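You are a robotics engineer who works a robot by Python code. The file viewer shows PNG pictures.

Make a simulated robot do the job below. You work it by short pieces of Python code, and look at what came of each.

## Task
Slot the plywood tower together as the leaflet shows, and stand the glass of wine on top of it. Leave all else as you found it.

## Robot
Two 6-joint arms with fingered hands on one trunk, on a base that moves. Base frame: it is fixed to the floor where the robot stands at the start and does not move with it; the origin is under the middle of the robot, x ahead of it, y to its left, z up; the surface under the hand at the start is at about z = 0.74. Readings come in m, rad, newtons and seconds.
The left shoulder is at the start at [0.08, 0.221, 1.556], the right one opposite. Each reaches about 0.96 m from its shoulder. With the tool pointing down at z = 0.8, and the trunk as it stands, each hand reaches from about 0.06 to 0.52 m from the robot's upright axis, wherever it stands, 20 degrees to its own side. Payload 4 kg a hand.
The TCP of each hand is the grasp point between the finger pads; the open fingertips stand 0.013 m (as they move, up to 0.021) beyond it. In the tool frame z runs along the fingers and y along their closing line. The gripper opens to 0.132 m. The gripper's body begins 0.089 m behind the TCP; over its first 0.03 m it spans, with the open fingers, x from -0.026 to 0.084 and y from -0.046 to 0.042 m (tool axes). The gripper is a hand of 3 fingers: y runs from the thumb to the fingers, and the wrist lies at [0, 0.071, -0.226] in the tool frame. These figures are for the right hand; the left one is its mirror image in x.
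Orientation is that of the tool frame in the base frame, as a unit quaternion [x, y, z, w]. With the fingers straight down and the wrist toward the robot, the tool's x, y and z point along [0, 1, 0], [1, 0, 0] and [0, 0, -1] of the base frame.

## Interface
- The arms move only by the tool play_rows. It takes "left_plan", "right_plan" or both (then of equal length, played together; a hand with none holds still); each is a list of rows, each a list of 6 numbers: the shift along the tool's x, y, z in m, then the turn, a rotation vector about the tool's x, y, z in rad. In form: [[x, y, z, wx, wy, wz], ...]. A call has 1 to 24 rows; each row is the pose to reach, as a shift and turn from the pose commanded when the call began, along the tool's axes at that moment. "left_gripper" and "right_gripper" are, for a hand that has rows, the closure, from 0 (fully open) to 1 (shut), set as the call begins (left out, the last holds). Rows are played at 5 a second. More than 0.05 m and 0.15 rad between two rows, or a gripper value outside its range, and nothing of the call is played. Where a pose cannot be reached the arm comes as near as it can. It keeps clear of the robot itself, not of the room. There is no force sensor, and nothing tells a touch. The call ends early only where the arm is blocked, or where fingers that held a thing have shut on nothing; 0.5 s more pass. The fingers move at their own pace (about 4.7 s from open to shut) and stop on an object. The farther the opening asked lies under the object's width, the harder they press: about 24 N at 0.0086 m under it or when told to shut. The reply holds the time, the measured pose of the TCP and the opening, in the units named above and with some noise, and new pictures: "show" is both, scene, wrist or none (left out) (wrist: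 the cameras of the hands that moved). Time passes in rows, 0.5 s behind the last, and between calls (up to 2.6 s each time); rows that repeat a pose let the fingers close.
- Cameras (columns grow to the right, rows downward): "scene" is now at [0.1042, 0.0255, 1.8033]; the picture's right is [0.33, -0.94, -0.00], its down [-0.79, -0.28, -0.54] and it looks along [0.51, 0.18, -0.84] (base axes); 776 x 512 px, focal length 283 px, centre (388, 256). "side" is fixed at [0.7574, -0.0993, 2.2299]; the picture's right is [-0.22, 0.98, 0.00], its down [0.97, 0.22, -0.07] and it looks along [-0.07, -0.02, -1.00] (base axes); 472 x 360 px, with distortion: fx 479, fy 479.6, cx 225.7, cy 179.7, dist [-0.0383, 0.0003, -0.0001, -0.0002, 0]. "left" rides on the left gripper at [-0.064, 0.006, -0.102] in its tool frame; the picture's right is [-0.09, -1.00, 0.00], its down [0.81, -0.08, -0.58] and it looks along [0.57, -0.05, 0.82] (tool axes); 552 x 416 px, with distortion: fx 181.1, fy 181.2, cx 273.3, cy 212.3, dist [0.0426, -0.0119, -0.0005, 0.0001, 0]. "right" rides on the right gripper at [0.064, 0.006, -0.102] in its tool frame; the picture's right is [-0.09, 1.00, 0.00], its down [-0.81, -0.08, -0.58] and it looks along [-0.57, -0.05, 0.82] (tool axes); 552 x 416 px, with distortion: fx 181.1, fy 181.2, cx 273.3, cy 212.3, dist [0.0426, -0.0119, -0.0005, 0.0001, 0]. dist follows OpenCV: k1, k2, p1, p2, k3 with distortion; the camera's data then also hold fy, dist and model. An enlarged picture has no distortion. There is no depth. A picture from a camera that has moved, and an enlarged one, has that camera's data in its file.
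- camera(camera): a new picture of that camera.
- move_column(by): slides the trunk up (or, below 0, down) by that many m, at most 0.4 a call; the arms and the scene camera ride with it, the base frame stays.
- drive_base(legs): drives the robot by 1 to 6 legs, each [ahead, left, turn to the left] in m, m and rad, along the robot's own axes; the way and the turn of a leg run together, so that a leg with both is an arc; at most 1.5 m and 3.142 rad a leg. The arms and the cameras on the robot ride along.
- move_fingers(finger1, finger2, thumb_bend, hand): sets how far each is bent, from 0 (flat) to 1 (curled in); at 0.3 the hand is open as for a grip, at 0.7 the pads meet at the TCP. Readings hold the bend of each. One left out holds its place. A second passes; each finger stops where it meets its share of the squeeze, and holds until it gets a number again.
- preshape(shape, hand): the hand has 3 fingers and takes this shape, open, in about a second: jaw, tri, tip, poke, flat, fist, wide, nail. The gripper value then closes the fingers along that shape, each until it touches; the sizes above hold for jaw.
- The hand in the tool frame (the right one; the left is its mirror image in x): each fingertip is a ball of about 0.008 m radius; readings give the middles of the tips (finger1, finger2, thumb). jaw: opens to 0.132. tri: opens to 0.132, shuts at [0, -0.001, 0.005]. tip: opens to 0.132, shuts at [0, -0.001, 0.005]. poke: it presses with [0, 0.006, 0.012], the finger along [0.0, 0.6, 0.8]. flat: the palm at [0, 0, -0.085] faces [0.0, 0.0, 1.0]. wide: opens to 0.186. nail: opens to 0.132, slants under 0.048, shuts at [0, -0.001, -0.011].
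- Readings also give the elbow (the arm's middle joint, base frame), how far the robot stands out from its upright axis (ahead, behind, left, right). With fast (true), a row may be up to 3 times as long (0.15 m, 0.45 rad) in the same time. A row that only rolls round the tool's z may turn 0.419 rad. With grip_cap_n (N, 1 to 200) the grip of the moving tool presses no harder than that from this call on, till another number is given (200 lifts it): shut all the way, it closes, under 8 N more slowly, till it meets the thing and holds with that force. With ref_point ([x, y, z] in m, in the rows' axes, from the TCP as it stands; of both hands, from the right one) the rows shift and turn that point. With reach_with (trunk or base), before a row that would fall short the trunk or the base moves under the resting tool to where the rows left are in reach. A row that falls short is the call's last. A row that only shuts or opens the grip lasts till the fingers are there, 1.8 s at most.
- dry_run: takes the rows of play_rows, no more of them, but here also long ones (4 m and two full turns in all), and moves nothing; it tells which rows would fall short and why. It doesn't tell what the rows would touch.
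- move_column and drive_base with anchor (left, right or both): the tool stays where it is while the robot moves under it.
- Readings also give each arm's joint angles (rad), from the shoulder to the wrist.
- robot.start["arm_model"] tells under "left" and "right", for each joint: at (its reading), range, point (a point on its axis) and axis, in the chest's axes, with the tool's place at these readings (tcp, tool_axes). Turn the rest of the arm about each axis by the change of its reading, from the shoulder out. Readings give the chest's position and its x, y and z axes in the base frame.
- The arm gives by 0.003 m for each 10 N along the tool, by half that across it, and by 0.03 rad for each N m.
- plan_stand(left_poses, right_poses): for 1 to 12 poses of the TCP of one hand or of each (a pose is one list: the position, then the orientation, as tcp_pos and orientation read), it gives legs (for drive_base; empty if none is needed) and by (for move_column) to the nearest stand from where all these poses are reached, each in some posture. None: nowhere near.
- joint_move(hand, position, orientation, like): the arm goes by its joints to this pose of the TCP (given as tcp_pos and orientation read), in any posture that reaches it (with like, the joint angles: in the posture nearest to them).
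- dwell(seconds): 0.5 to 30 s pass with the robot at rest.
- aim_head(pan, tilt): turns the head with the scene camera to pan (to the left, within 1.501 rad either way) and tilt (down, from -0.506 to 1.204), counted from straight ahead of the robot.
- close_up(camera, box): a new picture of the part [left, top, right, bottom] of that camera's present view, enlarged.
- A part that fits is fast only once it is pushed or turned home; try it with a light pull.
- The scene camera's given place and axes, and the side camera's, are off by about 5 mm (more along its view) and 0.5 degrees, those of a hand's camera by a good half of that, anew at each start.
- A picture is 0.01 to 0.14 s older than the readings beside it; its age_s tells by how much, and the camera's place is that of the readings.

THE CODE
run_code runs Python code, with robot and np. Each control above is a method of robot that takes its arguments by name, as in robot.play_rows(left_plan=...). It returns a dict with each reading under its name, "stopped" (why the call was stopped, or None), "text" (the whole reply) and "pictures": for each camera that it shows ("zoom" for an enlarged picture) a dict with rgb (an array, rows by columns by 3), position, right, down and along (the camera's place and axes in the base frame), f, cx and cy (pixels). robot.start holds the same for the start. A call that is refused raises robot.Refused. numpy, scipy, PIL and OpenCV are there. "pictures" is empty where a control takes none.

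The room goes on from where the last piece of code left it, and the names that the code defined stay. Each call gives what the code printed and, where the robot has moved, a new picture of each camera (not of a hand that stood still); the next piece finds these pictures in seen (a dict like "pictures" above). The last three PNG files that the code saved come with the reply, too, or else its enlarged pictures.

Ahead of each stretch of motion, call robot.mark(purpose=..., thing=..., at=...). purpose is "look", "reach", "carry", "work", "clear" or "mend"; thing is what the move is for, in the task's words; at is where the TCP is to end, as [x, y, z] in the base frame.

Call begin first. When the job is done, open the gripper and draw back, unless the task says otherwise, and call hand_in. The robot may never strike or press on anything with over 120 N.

Request:
begin()

```text
The code runs in /workdir/runs/start0.
t: 0.0
left_tcp_pos: [0.5859, 0.3468, 0.9339]
left_orientation: [0.707, 0.707, -0.001, -0.001]
left_finger_gap: 0.1318
left_shape: jaw
left_bend: [0.3, 0.3, 0.3]
left_fingertips: [[-0.0123, 0.0742, 0.0048], [0.0118, 0.0736, 0.0049], [-0.0002, -0.0754, 0.0042]]
left_joint angles: [0.213, 0.688, 0.0, 0.613, -0.148, -1.981, -0.223]
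left_elbow: [0.3415, 0.2757, 1.2919]
right_tcp_pos: [0.564, -0.0567, 0.9339]
right_orientation: [0.707, 0.708, -0.002, -0.001]
right_finger_gap: 0.1318
right_shape: jaw
right_bend: [0.3, 0.3, 0.3]
right_fingertips: [[0.0125, 0.0736, 0.0055], [-0.0116, 0.0742, 0.0054], [-0.0006, -0.075, 0.0036]]
right_joint angles: [-0.288, 0.621, 0.0, 0.731, 0.204, -2.021, 0.314]
right_elbow: [0.3199, -0.152, 1.2709]
trunk travel left (down, up): [-0.809, 0.031]
robot x, y, heading: [-0.0026, -0.003, -0.001]
stands out: [0.718, 0.29, 0.392, 0.309]
chest position: [0.0057, 0.0004, 1.5559]
chest axes: [[1.0, 0.0, -0.0034], [0.0, 1.0, -0.0008], [0.0034, 0.0008, 1.0]]
head pan, tilt: [0.339, 0.991]
at 0 s; pictures: scene, right, left, side
```

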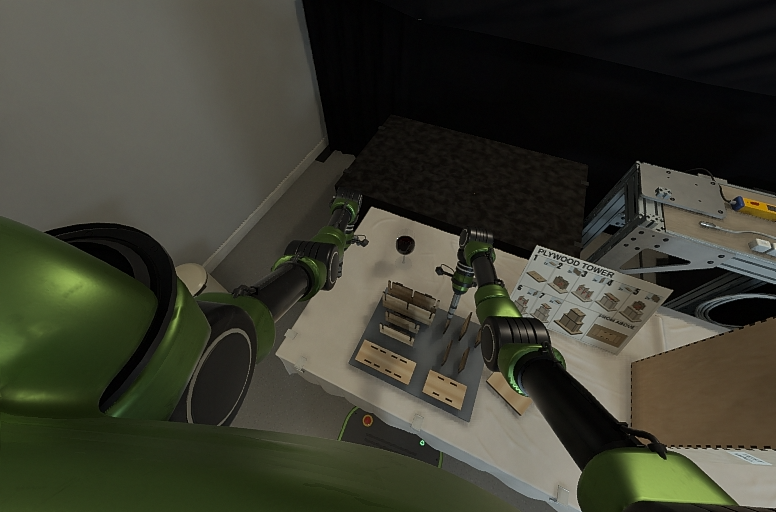

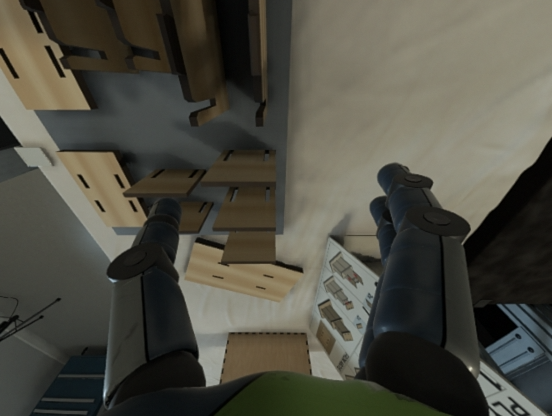

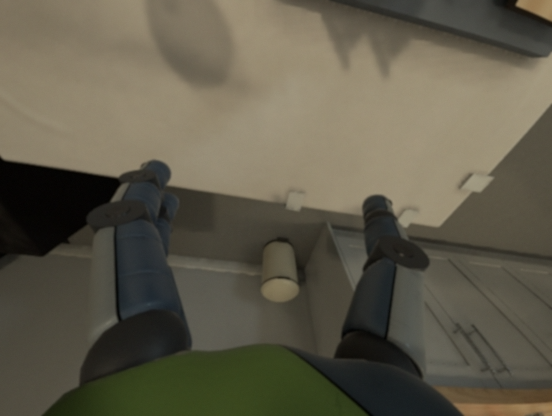

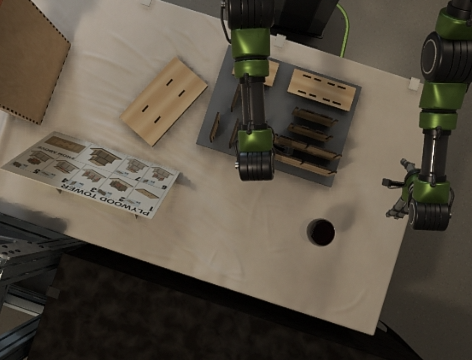

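```python
from PIL import Image
def sv(p,name): Image.fromarray(p['rgb']).save(name)
r=robot.close_up(camera='scene',box=[505,235,680,360]); z=r['pictures']['zoom']; sv(z,'a.png'); print(r['text']); print({k:(v if k!='rgb' else v.shape) for k,v in z.items()})
r=robot.close_up(camera='scene',box=[340,270,540,430]); sv(r['pictures']['zoom'],'b.png')
r=robot.close_up(camera='side',box=[180,40,380,200]); sv(r['pictures']['zoom'],'c.png')
print(robot.start.keys()); print(robot.start['arm_model'])
```

```text
4.10 times; it has an f, cx and cy of its own
{'position': array([0.1042, 0.0255, 1.8033]), 'right': array([ 3.327e-01, -9.430e-01, -4.000e-04]), 'down': array([-0.7912, -0.2789, -0.5443]), 'along': array([ 0.5132,  0.1814, -0.8389]), 'f': 1158.2, 'cx': -449.6, 'cy': 86.0, 'age_s': 0.043, 'rgb': (512, 776, 3)}
dict_keys(['stopped', 'text', 't', 'left_tcp_pos', 'left_orientation', 'left_finger_gap', 'left_shape', 'left_bend', 'left_fingertips', 'left_joint angles', 'left_elbow', 'right_tcp_pos', 'right_orientation', 'right_finger_gap', 'right_shape', 'right_bend', 'right_fingertips', 'right_joint angles', 'right_elbow', 'trunk travel left (down, up)', 'robot x, y, heading', 'stands out', 'chest position', 'chest axes', 'head pan, tilt', 'pictures', 'arm_model'])
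{'left': {'at': [0.21276, 0.68731, 0.0, 0.61331, -0.148, -1.9813, -0.22375], 'range': [[-1.8675, 1.8675], [-1.15192, 2.16421], [0.0, 0.0], [0.03491, 2.56563], [-2.86234, 2.86234], [-2.00713, 2.00713], [-3.00197, 3.00197]], 'point': [[0.0743, 0.2195, 0.1042], [0.0747, 0.2196, 0.0006], [0.1447, 0.2347, -0.0861], [0.3368, 0.2762, -0.2643], [0.4302, 0.2964, -0.3297], [0.6495, 0.3438, -0.391], [0.6048, 0.3439, -0.4449]], 'axis': [[-0.0034, -0.0008, 1.0], [0.2112, -0.9774, -0.0001], [0.0, 0.0, 0.0], [0.2112, -0.9774, -0.0001], [-0.9429, -0.2038, 0.2635], [0.1709, -0.9749, -0.1424], [0.6385, -0.0005, 0.7697]], 'slides': [False, False, False, False, False, False, False], 'tcp': [0.58, 0.344, -0.617], 'tool_axes': [[-0.0001, 1.0, 0.0007], [1.0, 0.0001, 0.0056], [0.0056, 0.0007, -1.0]]}, 'right': {'at': [-0.2885, 0.62151, 0.0, 0.73217, 0.20385, -2.02057, 0.31364], 'range': [[-1.8675, 1.8675], [-1.15192, 2.16421], [0.0, 0.0], [0.03491, 2.56563], [-2.86234, 2.86234], [-2.00713, 2.00713], [-3.00197, 3.00197]], 'point': [[0.0743, -0.2222, 0.1038], [0.0747, -0.2221, 0.0002], [0.1378, -0.2034, -0.091], [0.3145, -0.151, -0.2817], [0.4093, -0.1228, -0.342], [0.6272, -0.0582, -0.3913], [0.5825, -0.0582, -0.4452]], 'axis': [[0.0034, 0.0008, -1.0], [0.2845, -0.9587, 0.0002], [0.0, 0.0, 0.0], [0.2845, -0.9587, 0.0002], [0.9369, 0.278, -0.212], [0.2374, -0.9511, -0.1977], [-0.6384, 0.0006, -0.7697]], 'slides': [False, False, False, False, False, False, False], 'tcp': [0.5578, -0.058, -0.6173], 'tool_axes': [[0.0, 1.0, 0.0008], [1.0, 0.0, 0.0057], [0.0057, 0.0008, -1.0]]}}
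at 0 s; pictures: a.png, b.png, c.png
```

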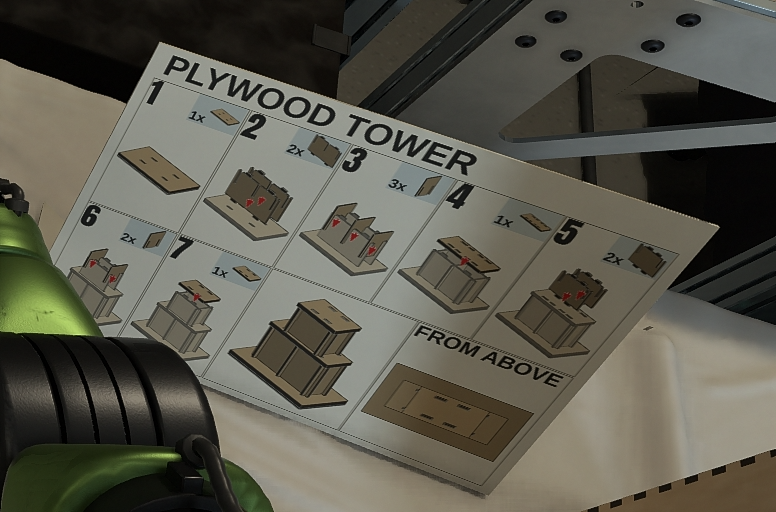

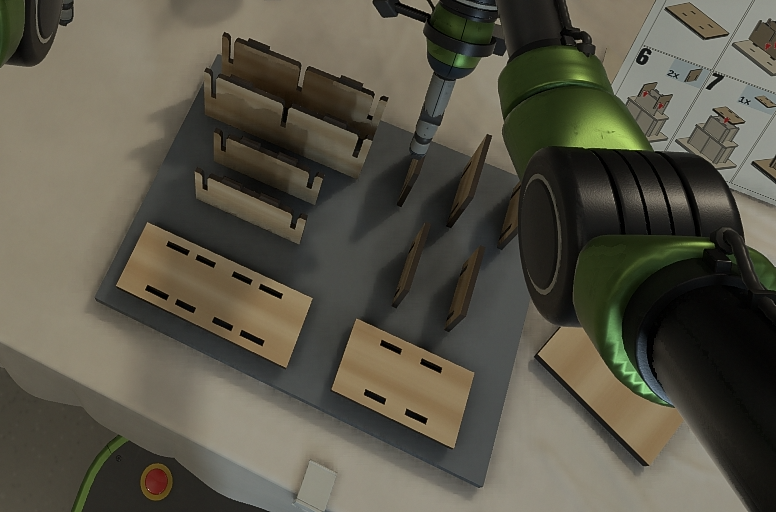

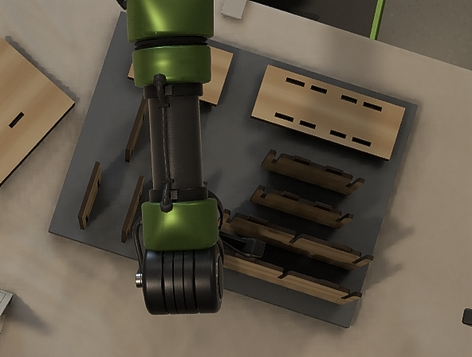

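```python
def zoom(cam,box,name=None,up=1):
    z=robot.close_up(camera=cam,box=[float(b) for b in box])['pictures']['zoom']
    if name:
        im=Image.fromarray(z['rgb'])
        if up!=1: im=im.resize((int(im.width*up),int(im.height*up)),Image.LANCZOS)
        im.save(name)
    return z
z1=zoom('scene',[515,250,605,310],'a.png',2)
z2=zoom('scene',[575,270,665,330],'b.png',2)
z3=zoom('scene',[510,285,630,355],'c.png',2)
print(z1['f'],z2['f'],z3['f'])
```

```text
2413.0 2413.0 1828.6
at 0 s; pictures: a.png, b.png, c.png
```

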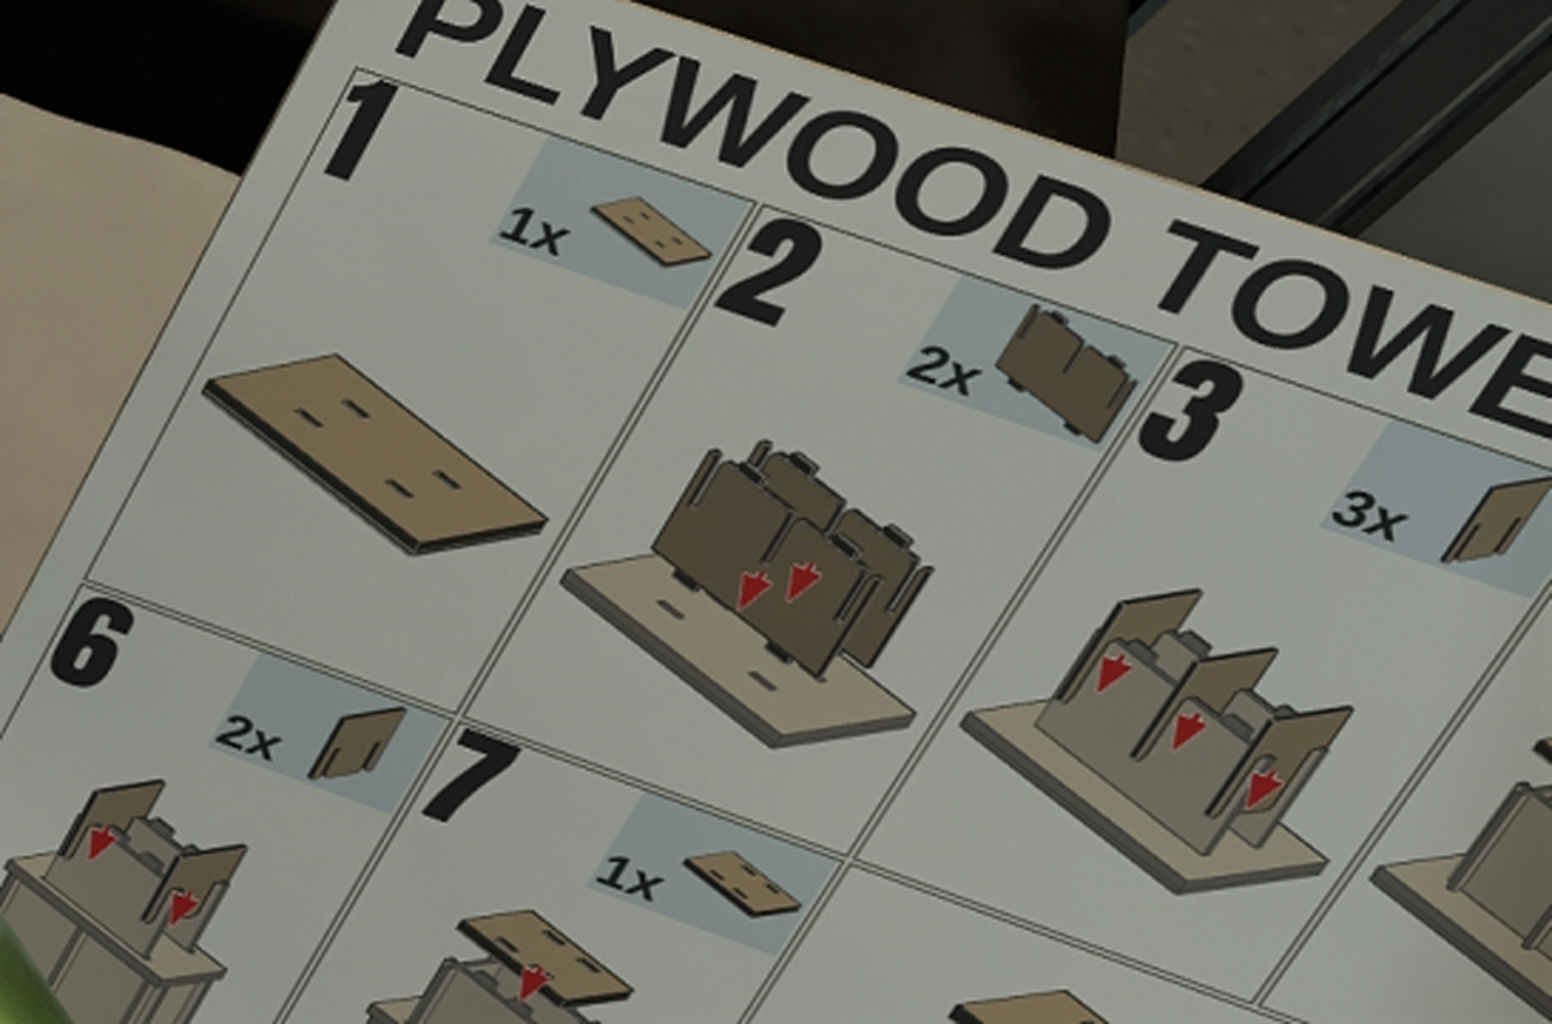

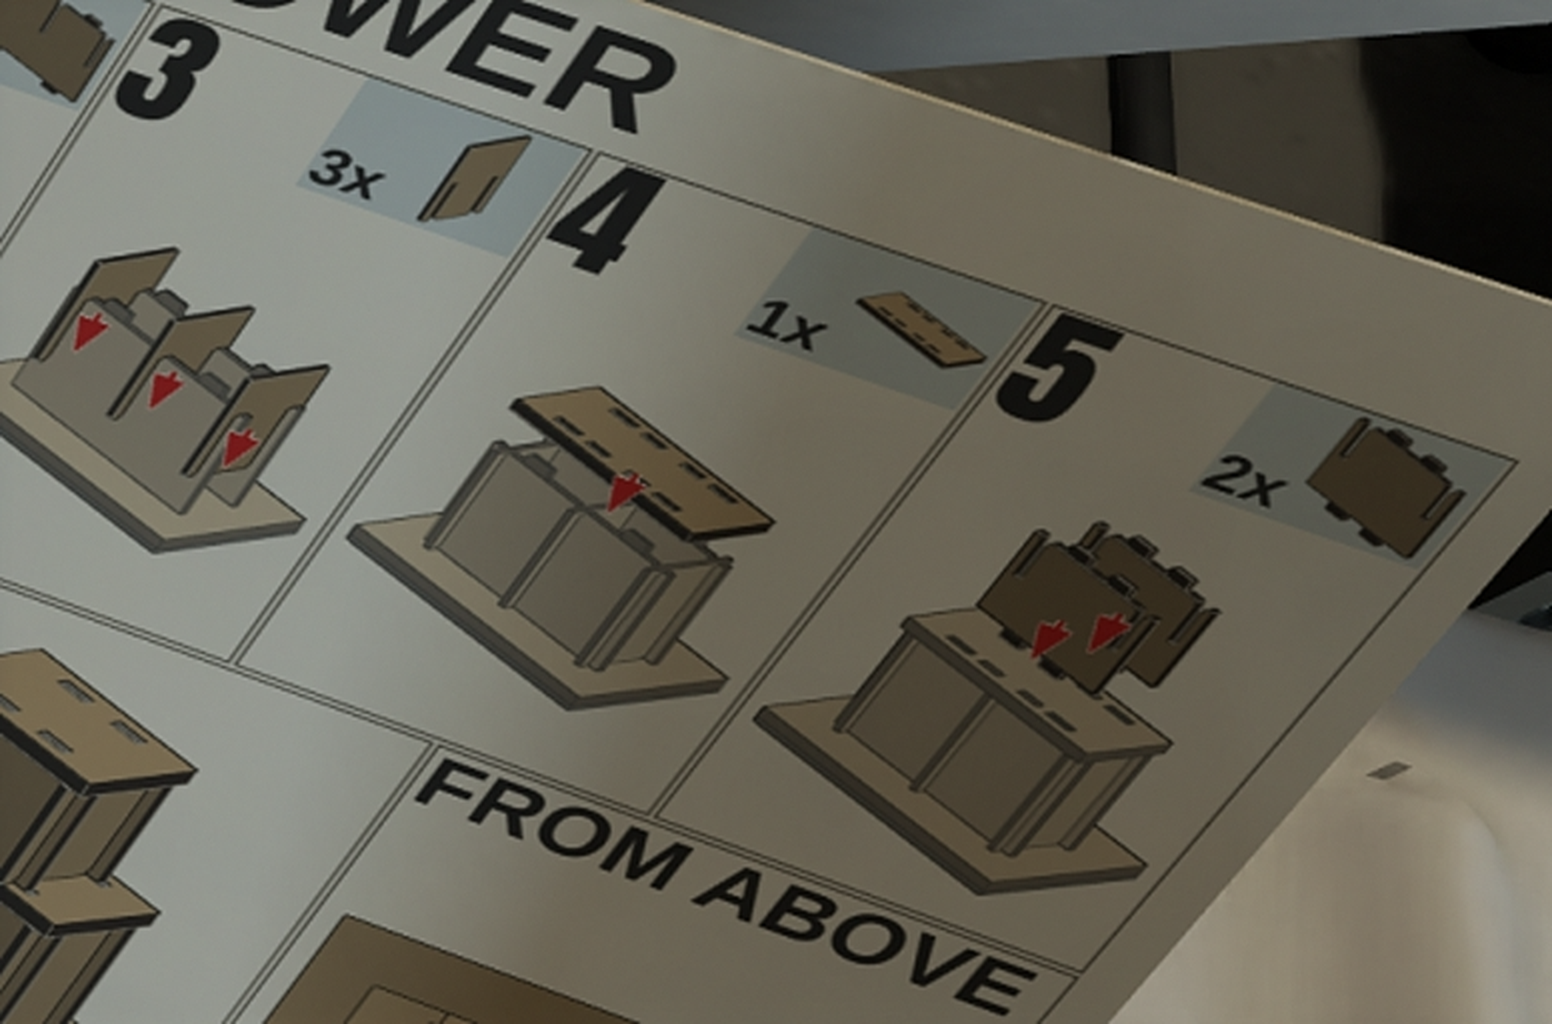

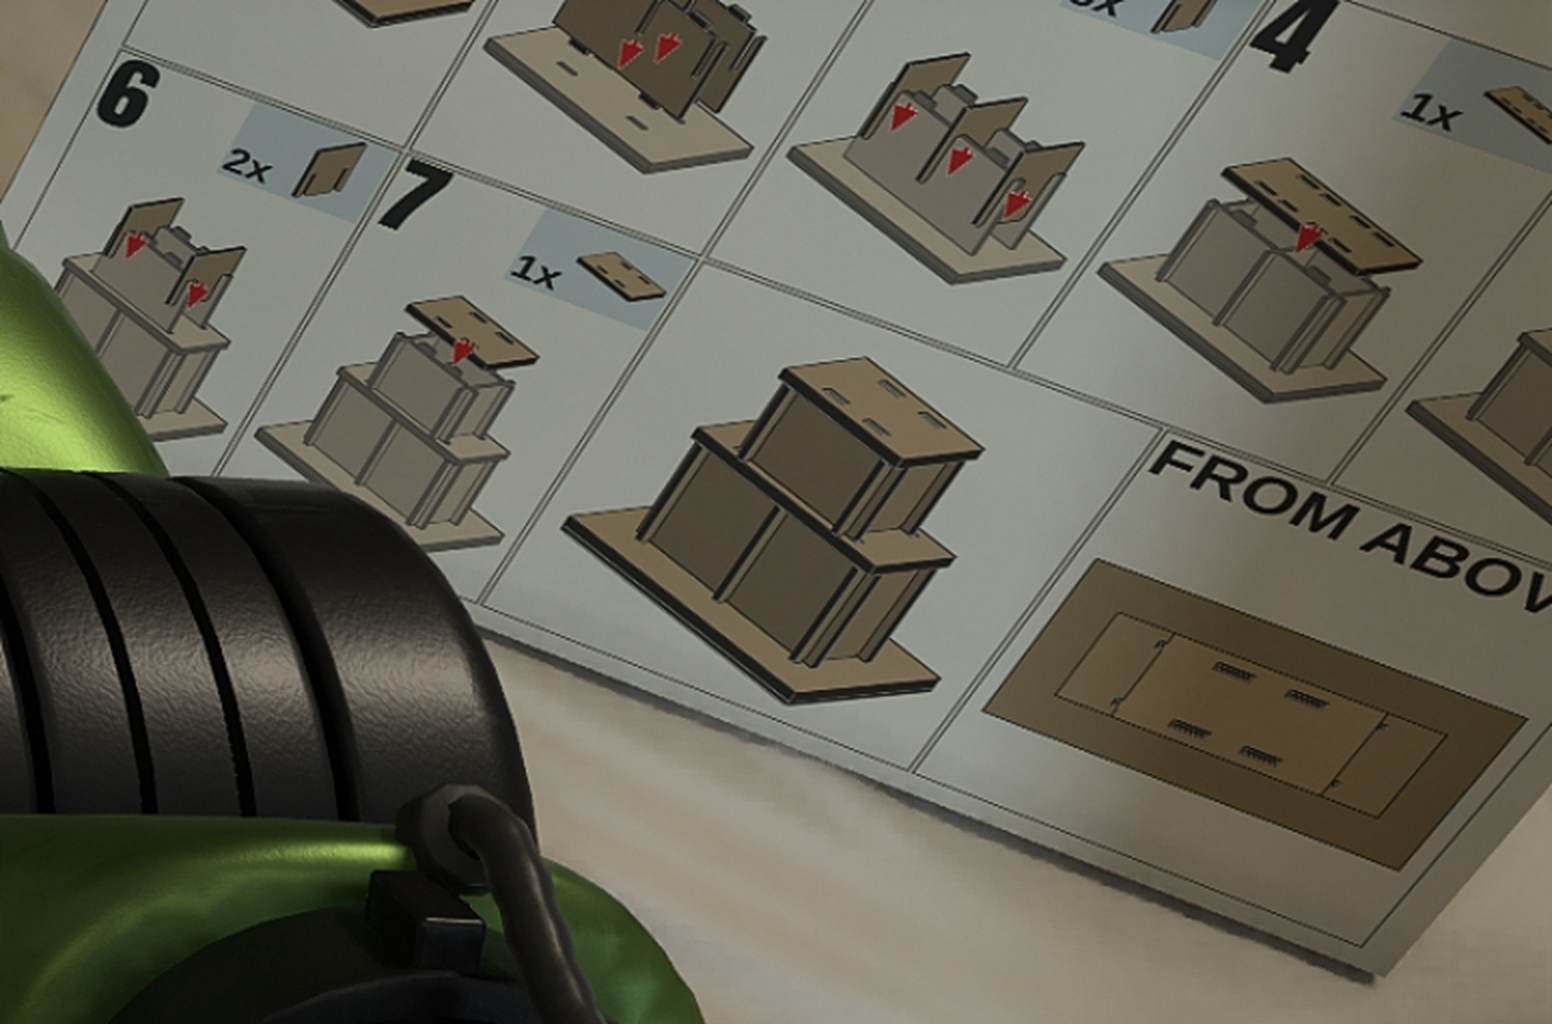

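```python
zs_base=zoom('side',[105,45,225,155],'a.png',3)
zs_rack=zoom('side',[260,55,380,195],'b.png',3)
zc_walls=zoom('scene',[375,275,450,350],'c.png',2)
for z in (zs_base,zs_rack,zc_walls): print({k:(v if k!='rgb' else v.shape) for k,v in z.items()})
for k,z in robot.start['pictures'].items(): print(k,{k:(v if k!='rgb' else v.shape) for k,v in z.items()})
```

```text
{'position': array([ 0.7574, -0.0993,  2.2299]), 'right': array([-0.2218,  0.9751,  0.    ]), 'down': array([ 0.9726,  0.2212, -0.0716]), 'along': array([-0.0698, -0.0159, -0.9974]), 'f': 1546.8, 'cx': 432.9, 'cy': 436.7, 'age_s': 0.085, 'rgb': (357, 472, 3)}
{'position': array([ 0.7574, -0.0993,  2.2299]), 'right': array([-0.2218,  0.9751,  0.    ]), 'down': array([ 0.9726,  0.2212, -0.0716]), 'along': array([-0.0698, -0.0159, -0.9974]), 'f': 1216.4, 'cx': -5.0, 'cy': 318.2, 'age_s': 0.085, 'rgb': (357, 472, 3)}
{'position': array([0.1042, 0.0255, 1.8033]), 'right': array([ 3.327e-01, -9.430e-01, -4.000e-04]), 'down': array([-0.7912, -0.2789, -0.5443]), 'along': array([ 0.5132,  0.1814, -0.8389]), 'f': 1930.4, 'cx': 220.7, 'cy': -129.7, 'age_s': 0.043, 'rgb': (512, 776, 3)}
scene {'position': array([0.1042, 0.0255, 1.8033]), 'right': array([ 3.327e-01, -9.430e-01, -4.000e-04]), 'down': array([-0.7912, -0.2789, -0.5443]), 'along': array([ 0.5132,  0.1814, -0.8389]), 'f': 282.8, 'cx': 388.0, 'cy': 256.0, 'age_s': 0.043, 'rgb': (512, 776, 3)}
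right {'position': array([0.5698, 0.0083, 1.0363]), 'right': array([ 9.956e-01, -9.340e-02,  1.000e-04]), 'down': array([-0.0763, -0.814 ,  0.5759]), 'along': array([-0.0537, -0.5734, -0.8175]), 'f': 181.1, 'cx': 273.3, 'cy': 212.3, 'fy': 181.2, 'dist': array([ 0.0426, -0.0119, -0.0005,  0.0001,  0.    ]), 'model': 'radial', 'age_s': 0.031, 'rgb': (416, 552, 3)}
left {'position': array([0.5924, 0.2823, 1.0357]), 'right': array([-9.956e-01, -9.430e-02,  7.000e-04]), 'down': array([-0.0768,  0.8152,  0.5741]), 'along': array([-0.0547,  0.5715, -0.8188]), 'f': 181.1, 'cx': 273.3, 'cy': 212.3, 'fy': 181.2, 'dist': array([ 0.0426, -0.0119, -0.0005,  0.0001,  0.    ]), 'model': 'radial', 'age_s': 0.045, 'rgb': (416, 552, 3)}
side {'position': array([ 0.7574, -0.0993,  2.2299]), 'right': array([-0.2218,  0.9751,  0.    ]), 'down': array([ 0.9726,  0.2212, -0.0716]), 'along': array([-0.0698, -0.0159, -0.9974]), 'f': 479.0, 'cx': 225.7, 'cy': 179.7, 'fy': 479.6, 'dist': array([-0.0383,  0.0003, -0.0001, -0.0002,  0.    ]), 'model': 'radial', 'age_s': 0.085, 'rgb': (360, 472, 3)}
at 0 s; pictures: a.png, b.png, c.png
```

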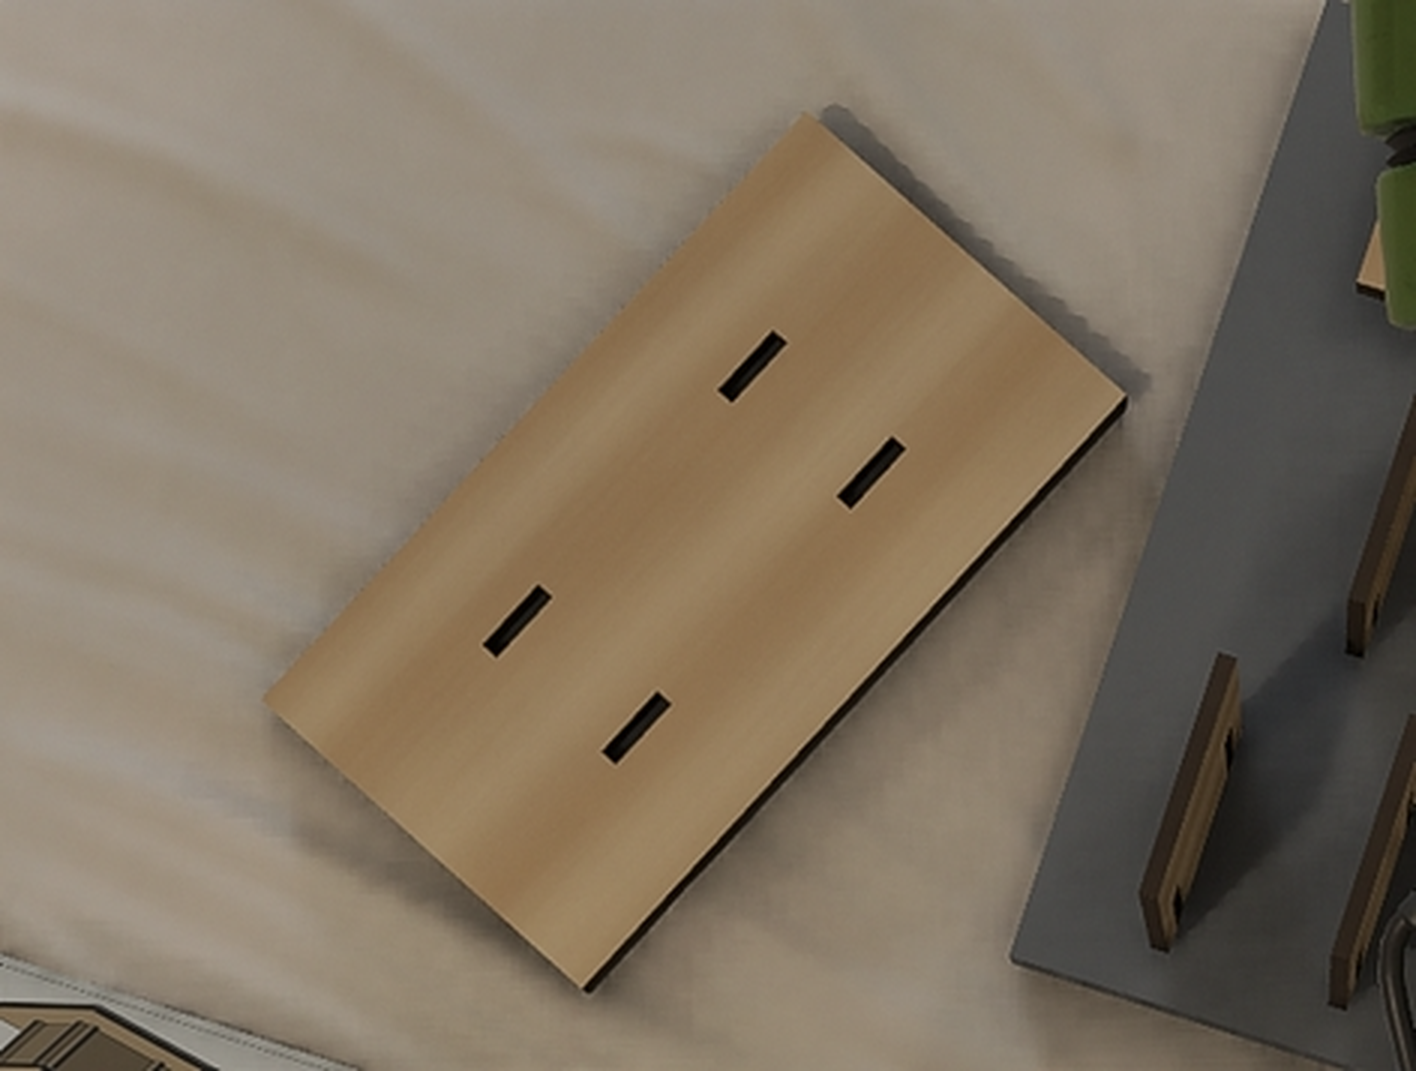

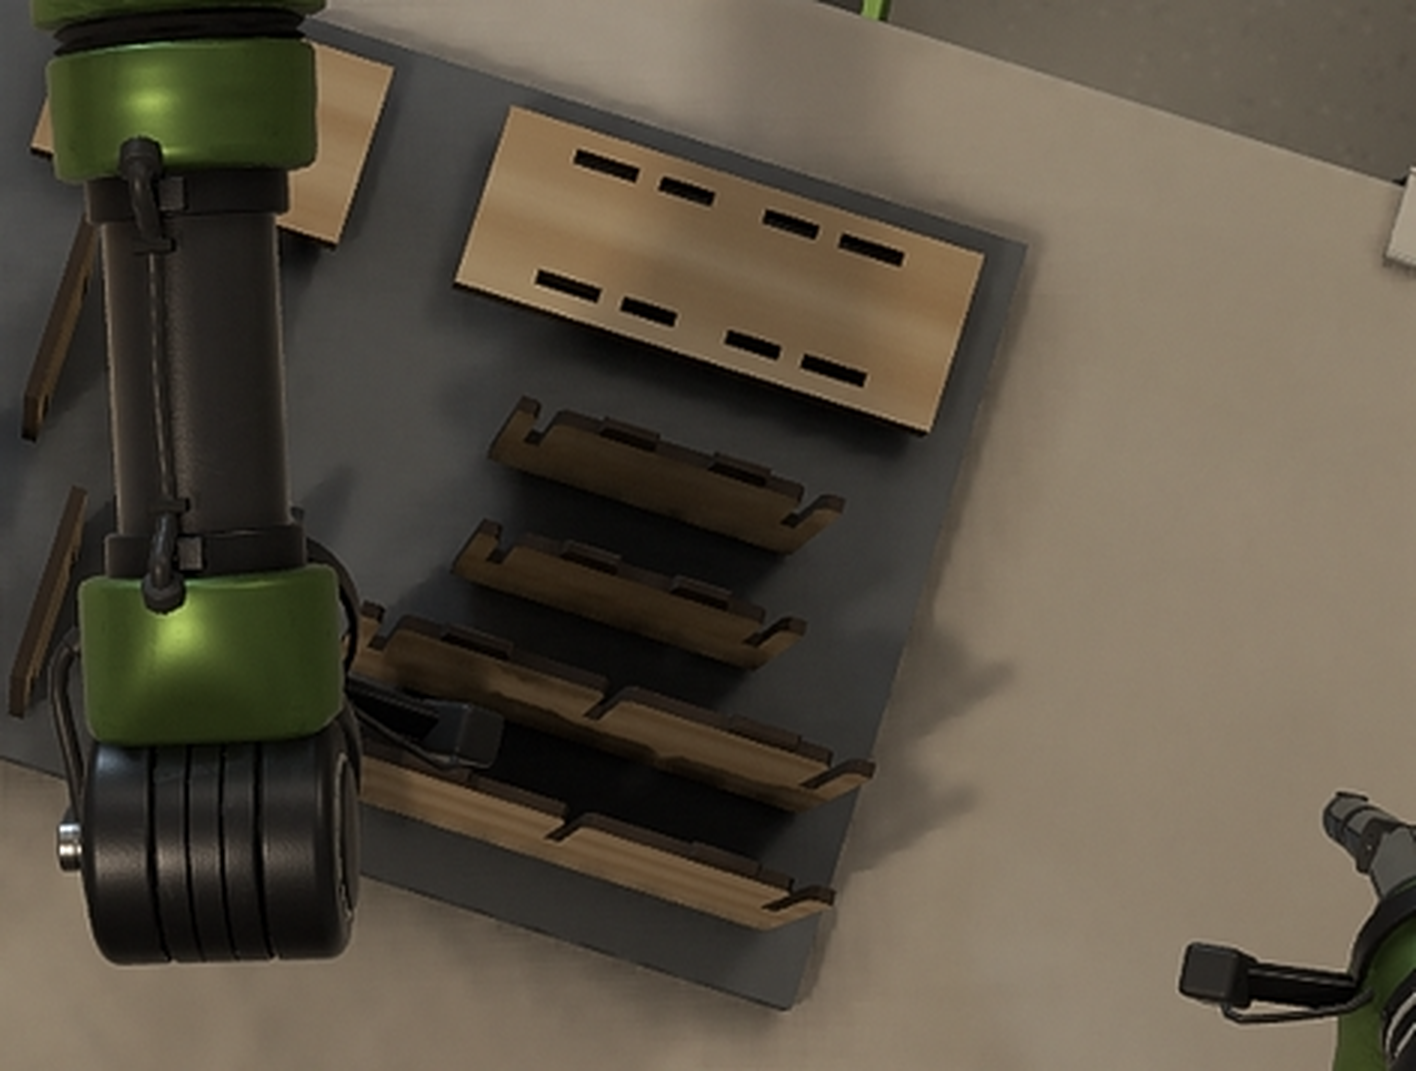

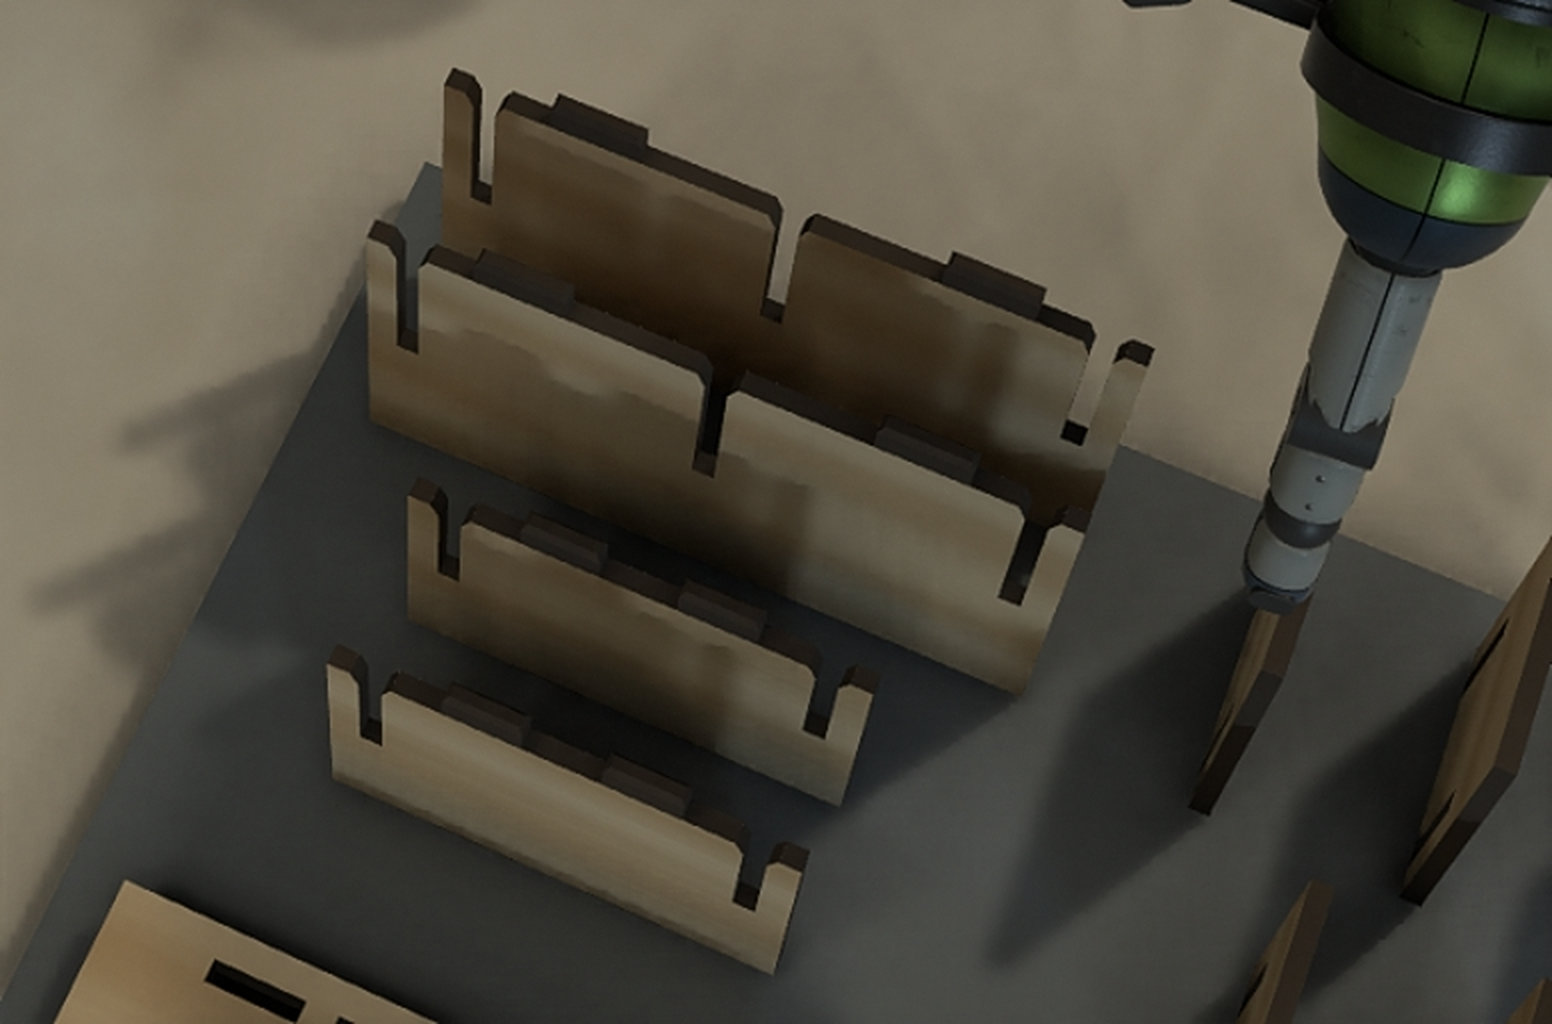

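```python
import time
t0=time.time()
zc_cross=zoom('scene',[410,300,530,420],'a.png',2)
zr1=zoom('right',[0,0,320,310],'b.png',3)
zc_glass=zoom('scene',[375,225,435,280],'c.png',1)
print(time.time()-t0)
print({k:(v if k!='rgb' else v.shape) for k,v in zr1.items()})
```

```text
4.3798253536224365
{'position': array([0.5698, 0.0083, 1.0363]), 'right': array([ 9.956e-01, -9.340e-02,  1.000e-04]), 'down': array([-0.0763, -0.814 ,  0.5759]), 'along': array([-0.0537, -0.5734, -0.8175]), 'f': 244.6, 'cx': 384.5, 'cy': 286.9, 'age_s': 0.031, 'rgb': (417, 552, 3)}
at 0 s; pictures: a.png, b.png, c.png
```

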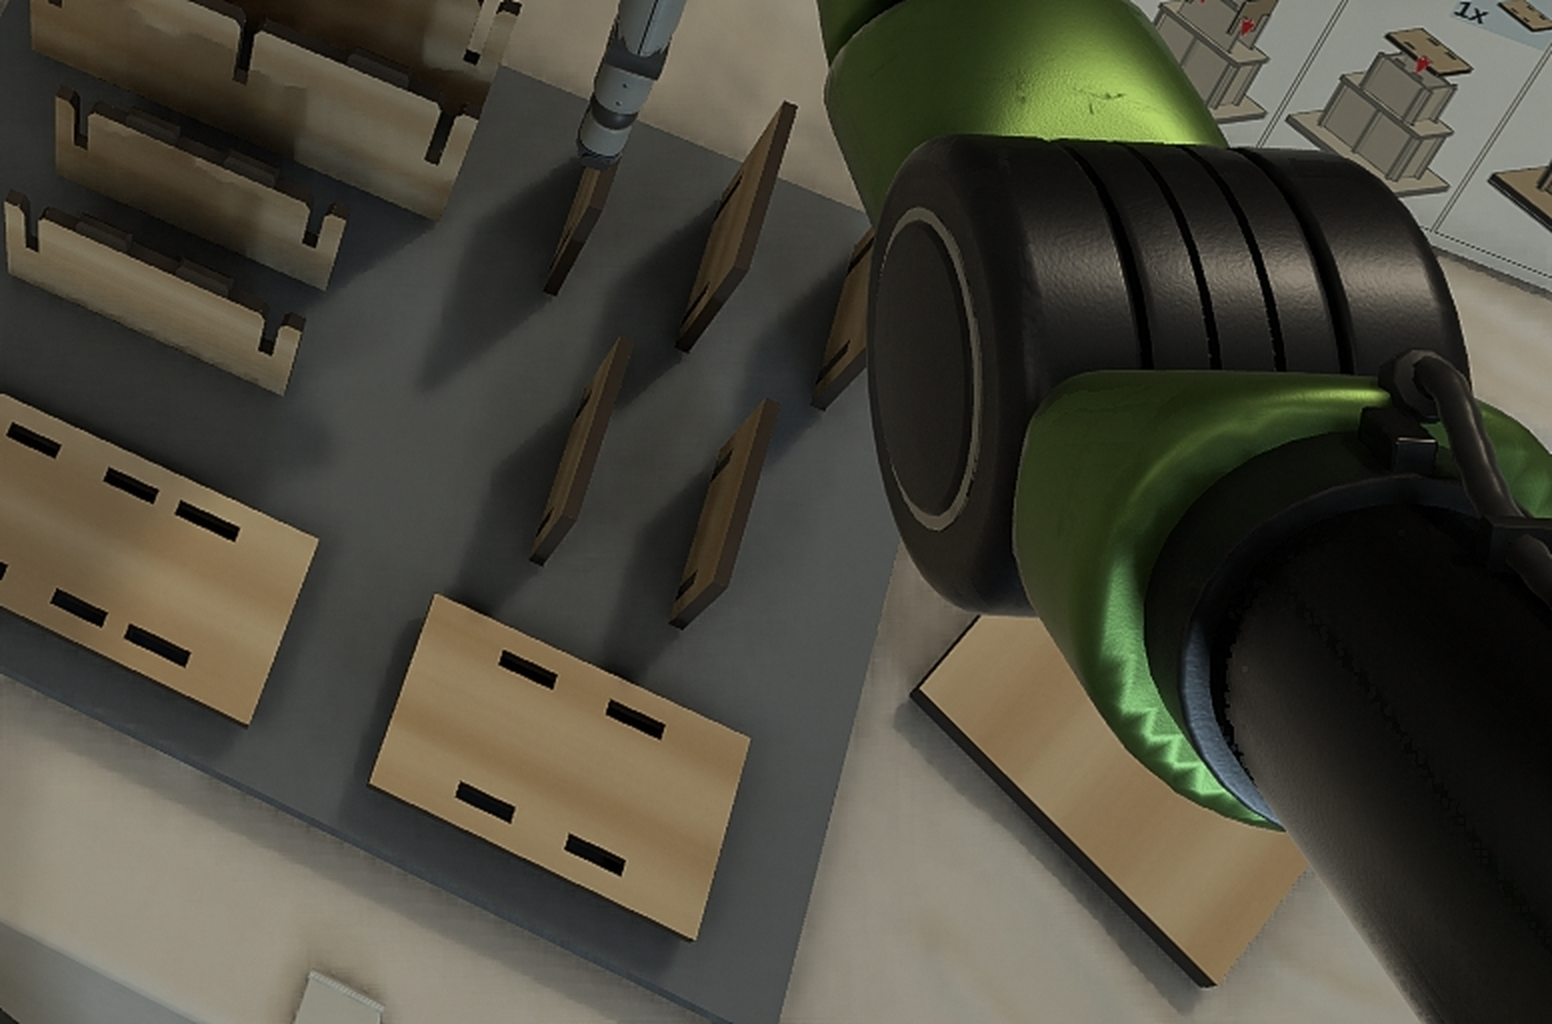

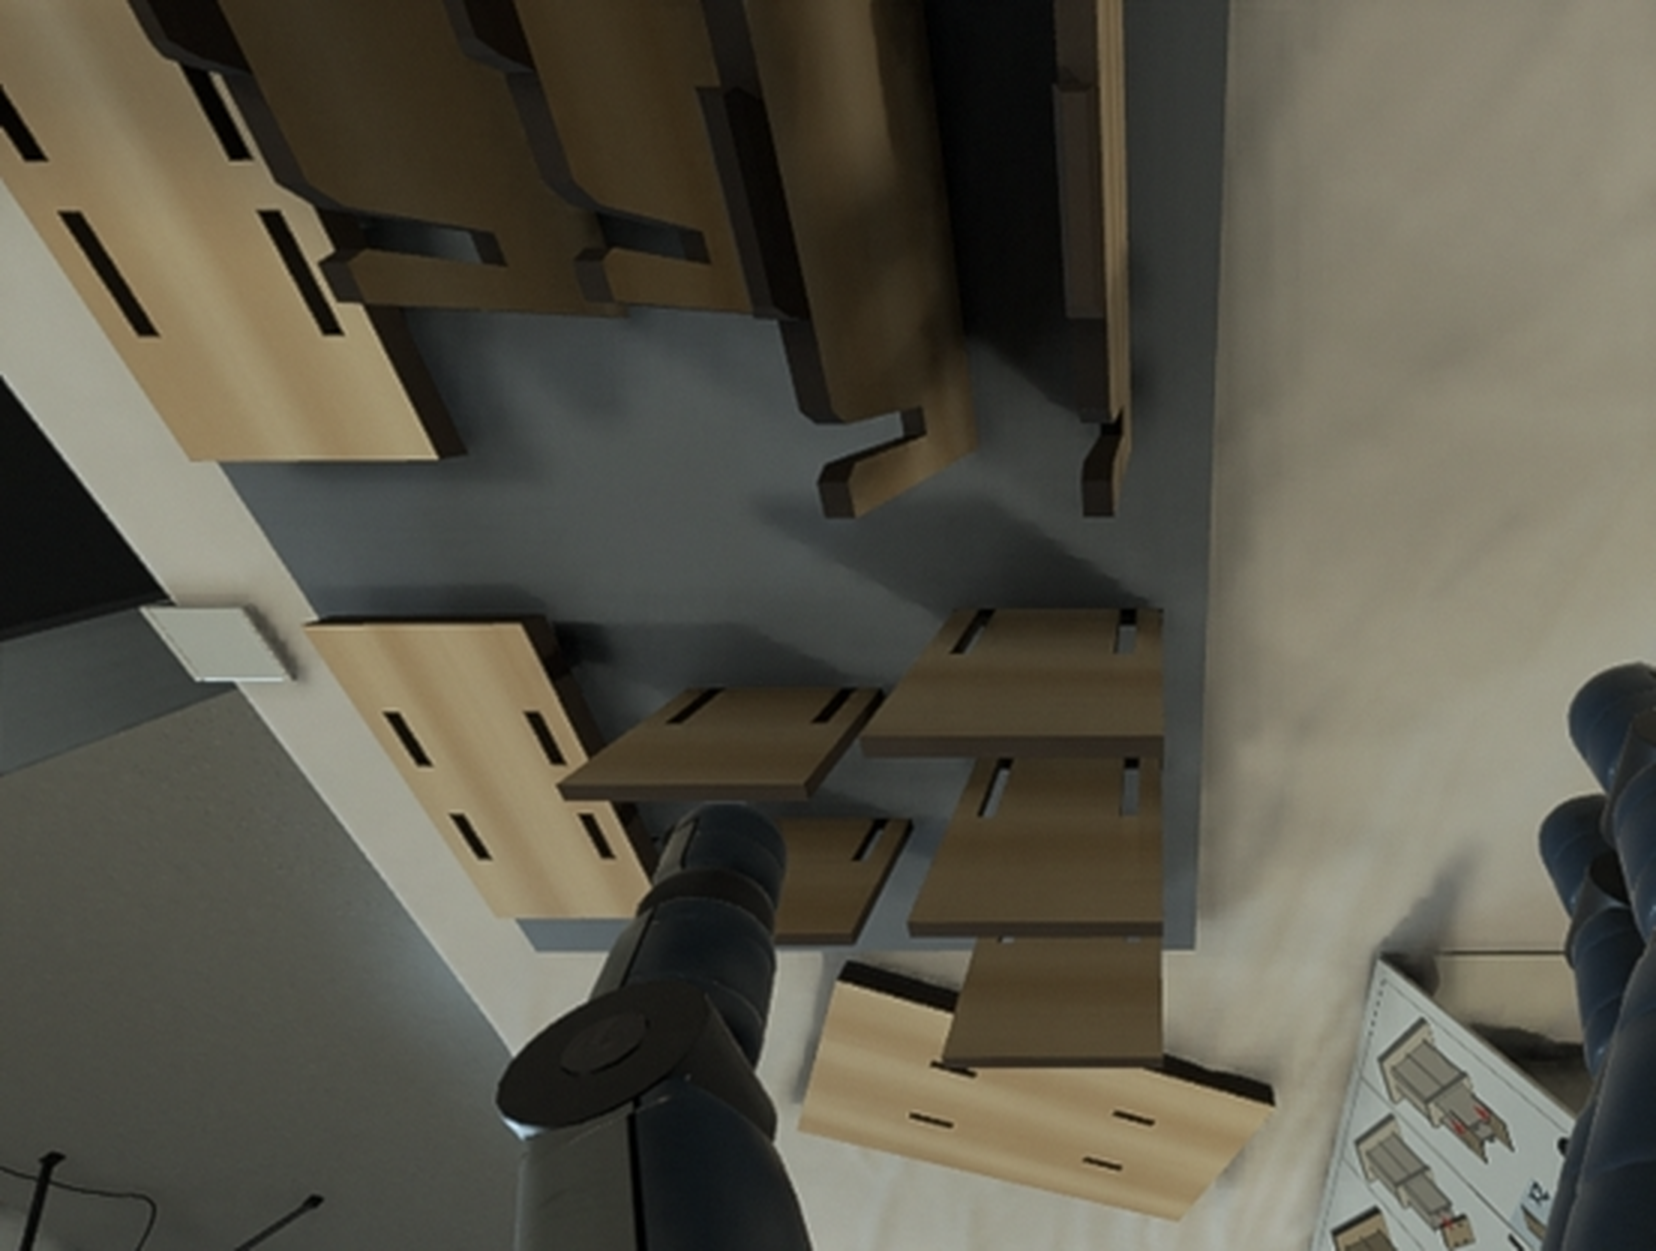

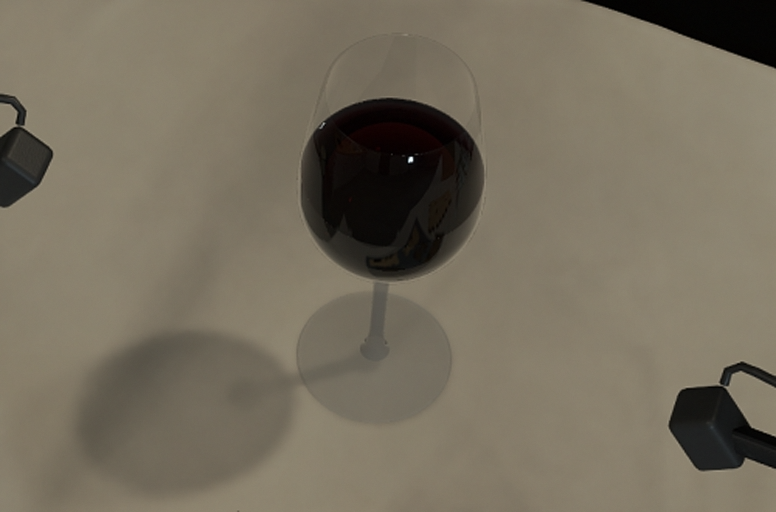

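```python
import cv2
from scipy.spatial.transform import Rotation as Rot
np.set_printoptions(precision=4,suppress=True,linewidth=160)
def camR(z):
    R=np.stack([z['right'],z['down'],z['along']],1); U,S,Vt=np.linalg.svd(R); return U@Vt
def ray(z,uv,up=1):
    d=camR(z)@np.array([(uv[0]/up-z['cx'])/z['f'],(uv[1]/up-z['cy'])/z['f'],1]); return np.array(z['position']),d/np.linalg.norm(d)
def tri(*rs):
    A=np.zeros((3,3));b=np.zeros(3)
    for o,d in rs:
        M=np.eye(3)-np.outer(d,d);A+=M;b+=M@o
    p=np.linalg.solve(A,b); return p,[round(1000*np.linalg.norm(np.cross(p-o,d)),1) for o,d in rs]
def onz(r,zz):
    o,d=r; return o+d*(zz-o[2])/d[2]
print('deck -x-y',tri(ray(zs_rack,(511,106),3),ray(zc_cross,(248,723),2),ray(zr1,(192,460),3)))
print('deck +x-y',tri(ray(zs_rack,(455,282),3),ray(zc_cross,(319,540),2),ray(zr1,(440,459),3)))
print('roof -x+y',tri(ray(zs_rack,(393,68),3),ray(zc_cross,(370,783),2),ray(zr1,(306,624),3)))
print('roof +x+y',tri(ray(zs_rack,(336,243),3),ray(zc_cross,(436,595),2),ray(zr1,(522,624),3)))
print('roof -x-y',tri(ray(zc_cross,(696,939),2),ray(zr1,(500,917),3)))
print('base c',tri(ray(zs_base,(1127,396),3),ray(zc_cross,(917,686),2),ray(zr1,(838,981),3)))
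print('base c',tri(ray(zs_base,(808,112),3),ray(zc_cross,(1216,984),2),ray(zr1,(800,1128),3)))
print('base c',tri(ray(zs_base,(584,989),3),ray(zr1,(1274,1107),3)))
print('base c',tri(ray(zs_base,(262,700),3),ray(zr1,(1180,1220),3)))
print('LW near bottom',tri(ray(zc_walls,(1020,697),2),ray(zr1,(960,450),3)))
print('LW near top',tri(ray(zc_walls,(1084,533),2),ray(zr1,(826,518),3)))
print('LW far top',tri(ray(zc_walls,(1148,367),2),ray(zr1,(1084,516),3)))
print('SW near top',tri(ray(zc_walls,(803,872),2),ray(zr1,(338,300),3)))
print('SW near bot',tri(ray(zc_walls,(774,975),2),ray(zr1,(610,317),3)))
print('cross2 top',tri(ray(zc_cross,(796,106),2),ray(zr1,(1162,935),3)),tri(ray(zc_cross,(748,272),2),ray(zr1,(909,935),3)))
print('small cross1 top',tri(ray(zc_cross,(634,341),2),ray(zr1,(806,799),3)),tri(ray(zc_cross,(573,520),2),ray(zr1,(560,799),3)))
for n,pts,z,zz in (('deck',[(511,106),(984,255),(930,431),(455,282)],zs_rack,0.77),('base',[(808,112),(1127,396),(584,989),(262,700)],zs_base,0.755),('slot',[(773,331),(788,343),(732,402),(718,390)],zs_base,0.755),('slots',[(753,366),(871,472),(636,727),(517,621)],zs_base,0.755)):
    P=np.array([onz(ray(z,p,3),zz) for p in pts]); print(n,P,np.linalg.norm(P-np.roll(P,-1,0),axis=1))
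```

```text
deck -x-y (array([0.2713, 0.0098, 0.7788]), [np.float64(1.2), np.float64(3.8), np.float64(3.0)])
deck +x-y (array([0.3467, 0.003 , 0.7774]), [np.float64(1.1), np.float64(3.7), np.float64(3.2)])
roof -x+y (array([ 0.2668, -0.0407,  0.7781]), [np.float64(0.5), np.float64(3.5), np.float64(3.2)])
roof +x+y (array([ 0.3422, -0.0475,  0.778 ]), [np.float64(0.8), np.float64(3.9), np.float64(3.4)])
roof -x-y (array([ 0.2568, -0.17  ,  0.7807]), [np.float64(4.1), np.float64(4.1)])
base c (array([ 0.3792, -0.2411,  0.7598]), [np.float64(1.1), np.float64(5.9), np.float64(5.1)])
base c (array([ 0.3116, -0.3632,  0.7587]), [np.float64(1.4), np.float64(4.9), np.float64(4.9)])
base c (array([ 0.6059, -0.367 ,  0.7647]), [np.float64(0.5), np.float64(0.5)])
base c (array([ 0.5396, -0.4892,  0.7635]), [np.float64(2.1), np.float64(2.1)])
LW near bottom (array([ 0.5011, -0.0104,  0.7515]), [np.float64(4.6), np.float64(4.6)])
LW near top (array([ 0.5011, -0.0103,  0.8757]), [np.float64(3.8), np.float64(3.8)])
LW far top (array([ 0.5522, -0.015 ,  0.8735]), [np.float64(4.0), np.float64(4.0)])
SW near top (array([0.4035, 0.0338, 0.8463]), [np.float64(2.5), np.float64(2.5)])
SW near bot (array([0.4032, 0.0338, 0.7538]), [np.float64(3.1), np.float64(3.1)])
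cross2 top (array([ 0.5558, -0.1305,  0.8709]), [np.float64(4.7), np.float64(4.7)]) (array([ 0.4809, -0.1261,  0.8677]), [np.float64(4.2), np.float64(4.2)])
small cross1 top (array([ 0.4493, -0.0936,  0.8368]), [np.float64(4.1), np.float64(4.1)]) (array([ 0.373 , -0.0864,  0.8369]), [np.float64(4.1), np.float64(4.1)])
deck [[0.2692 0.0097 0.77  ]
 [0.287  0.2103 0.77  ]
 [0.3628 0.2037 0.77  ]
 [0.3456 0.0029 0.77  ]] [0.2014 0.0762 0.2015 0.0766]
base [[ 0.3092 -0.3646  0.755 ]
 [ 0.3776 -0.2426  0.755 ]
 [ 0.6044 -0.3688  0.755 ]
 [ 0.5363 -0.4916  0.755 ]] [0.1399 0.2595 0.1404 0.2601]
slot [[ 0.3822 -0.3591  0.755 ]
 [ 0.385  -0.3535  0.755 ]
 [ 0.4079 -0.3667  0.755 ]
 [ 0.405  -0.372   0.755 ]] [0.0063 0.0264 0.006  0.0262]
slots [[ 0.3948 -0.3628  0.755 ]
 [ 0.4203 -0.3176  0.755 ]
 [ 0.5181 -0.3723  0.755 ]
 [ 0.493  -0.4177  0.755 ]] [0.0518 0.1121 0.0519 0.1125]
at 0 s; pictures: none, as the robot has not moved
```

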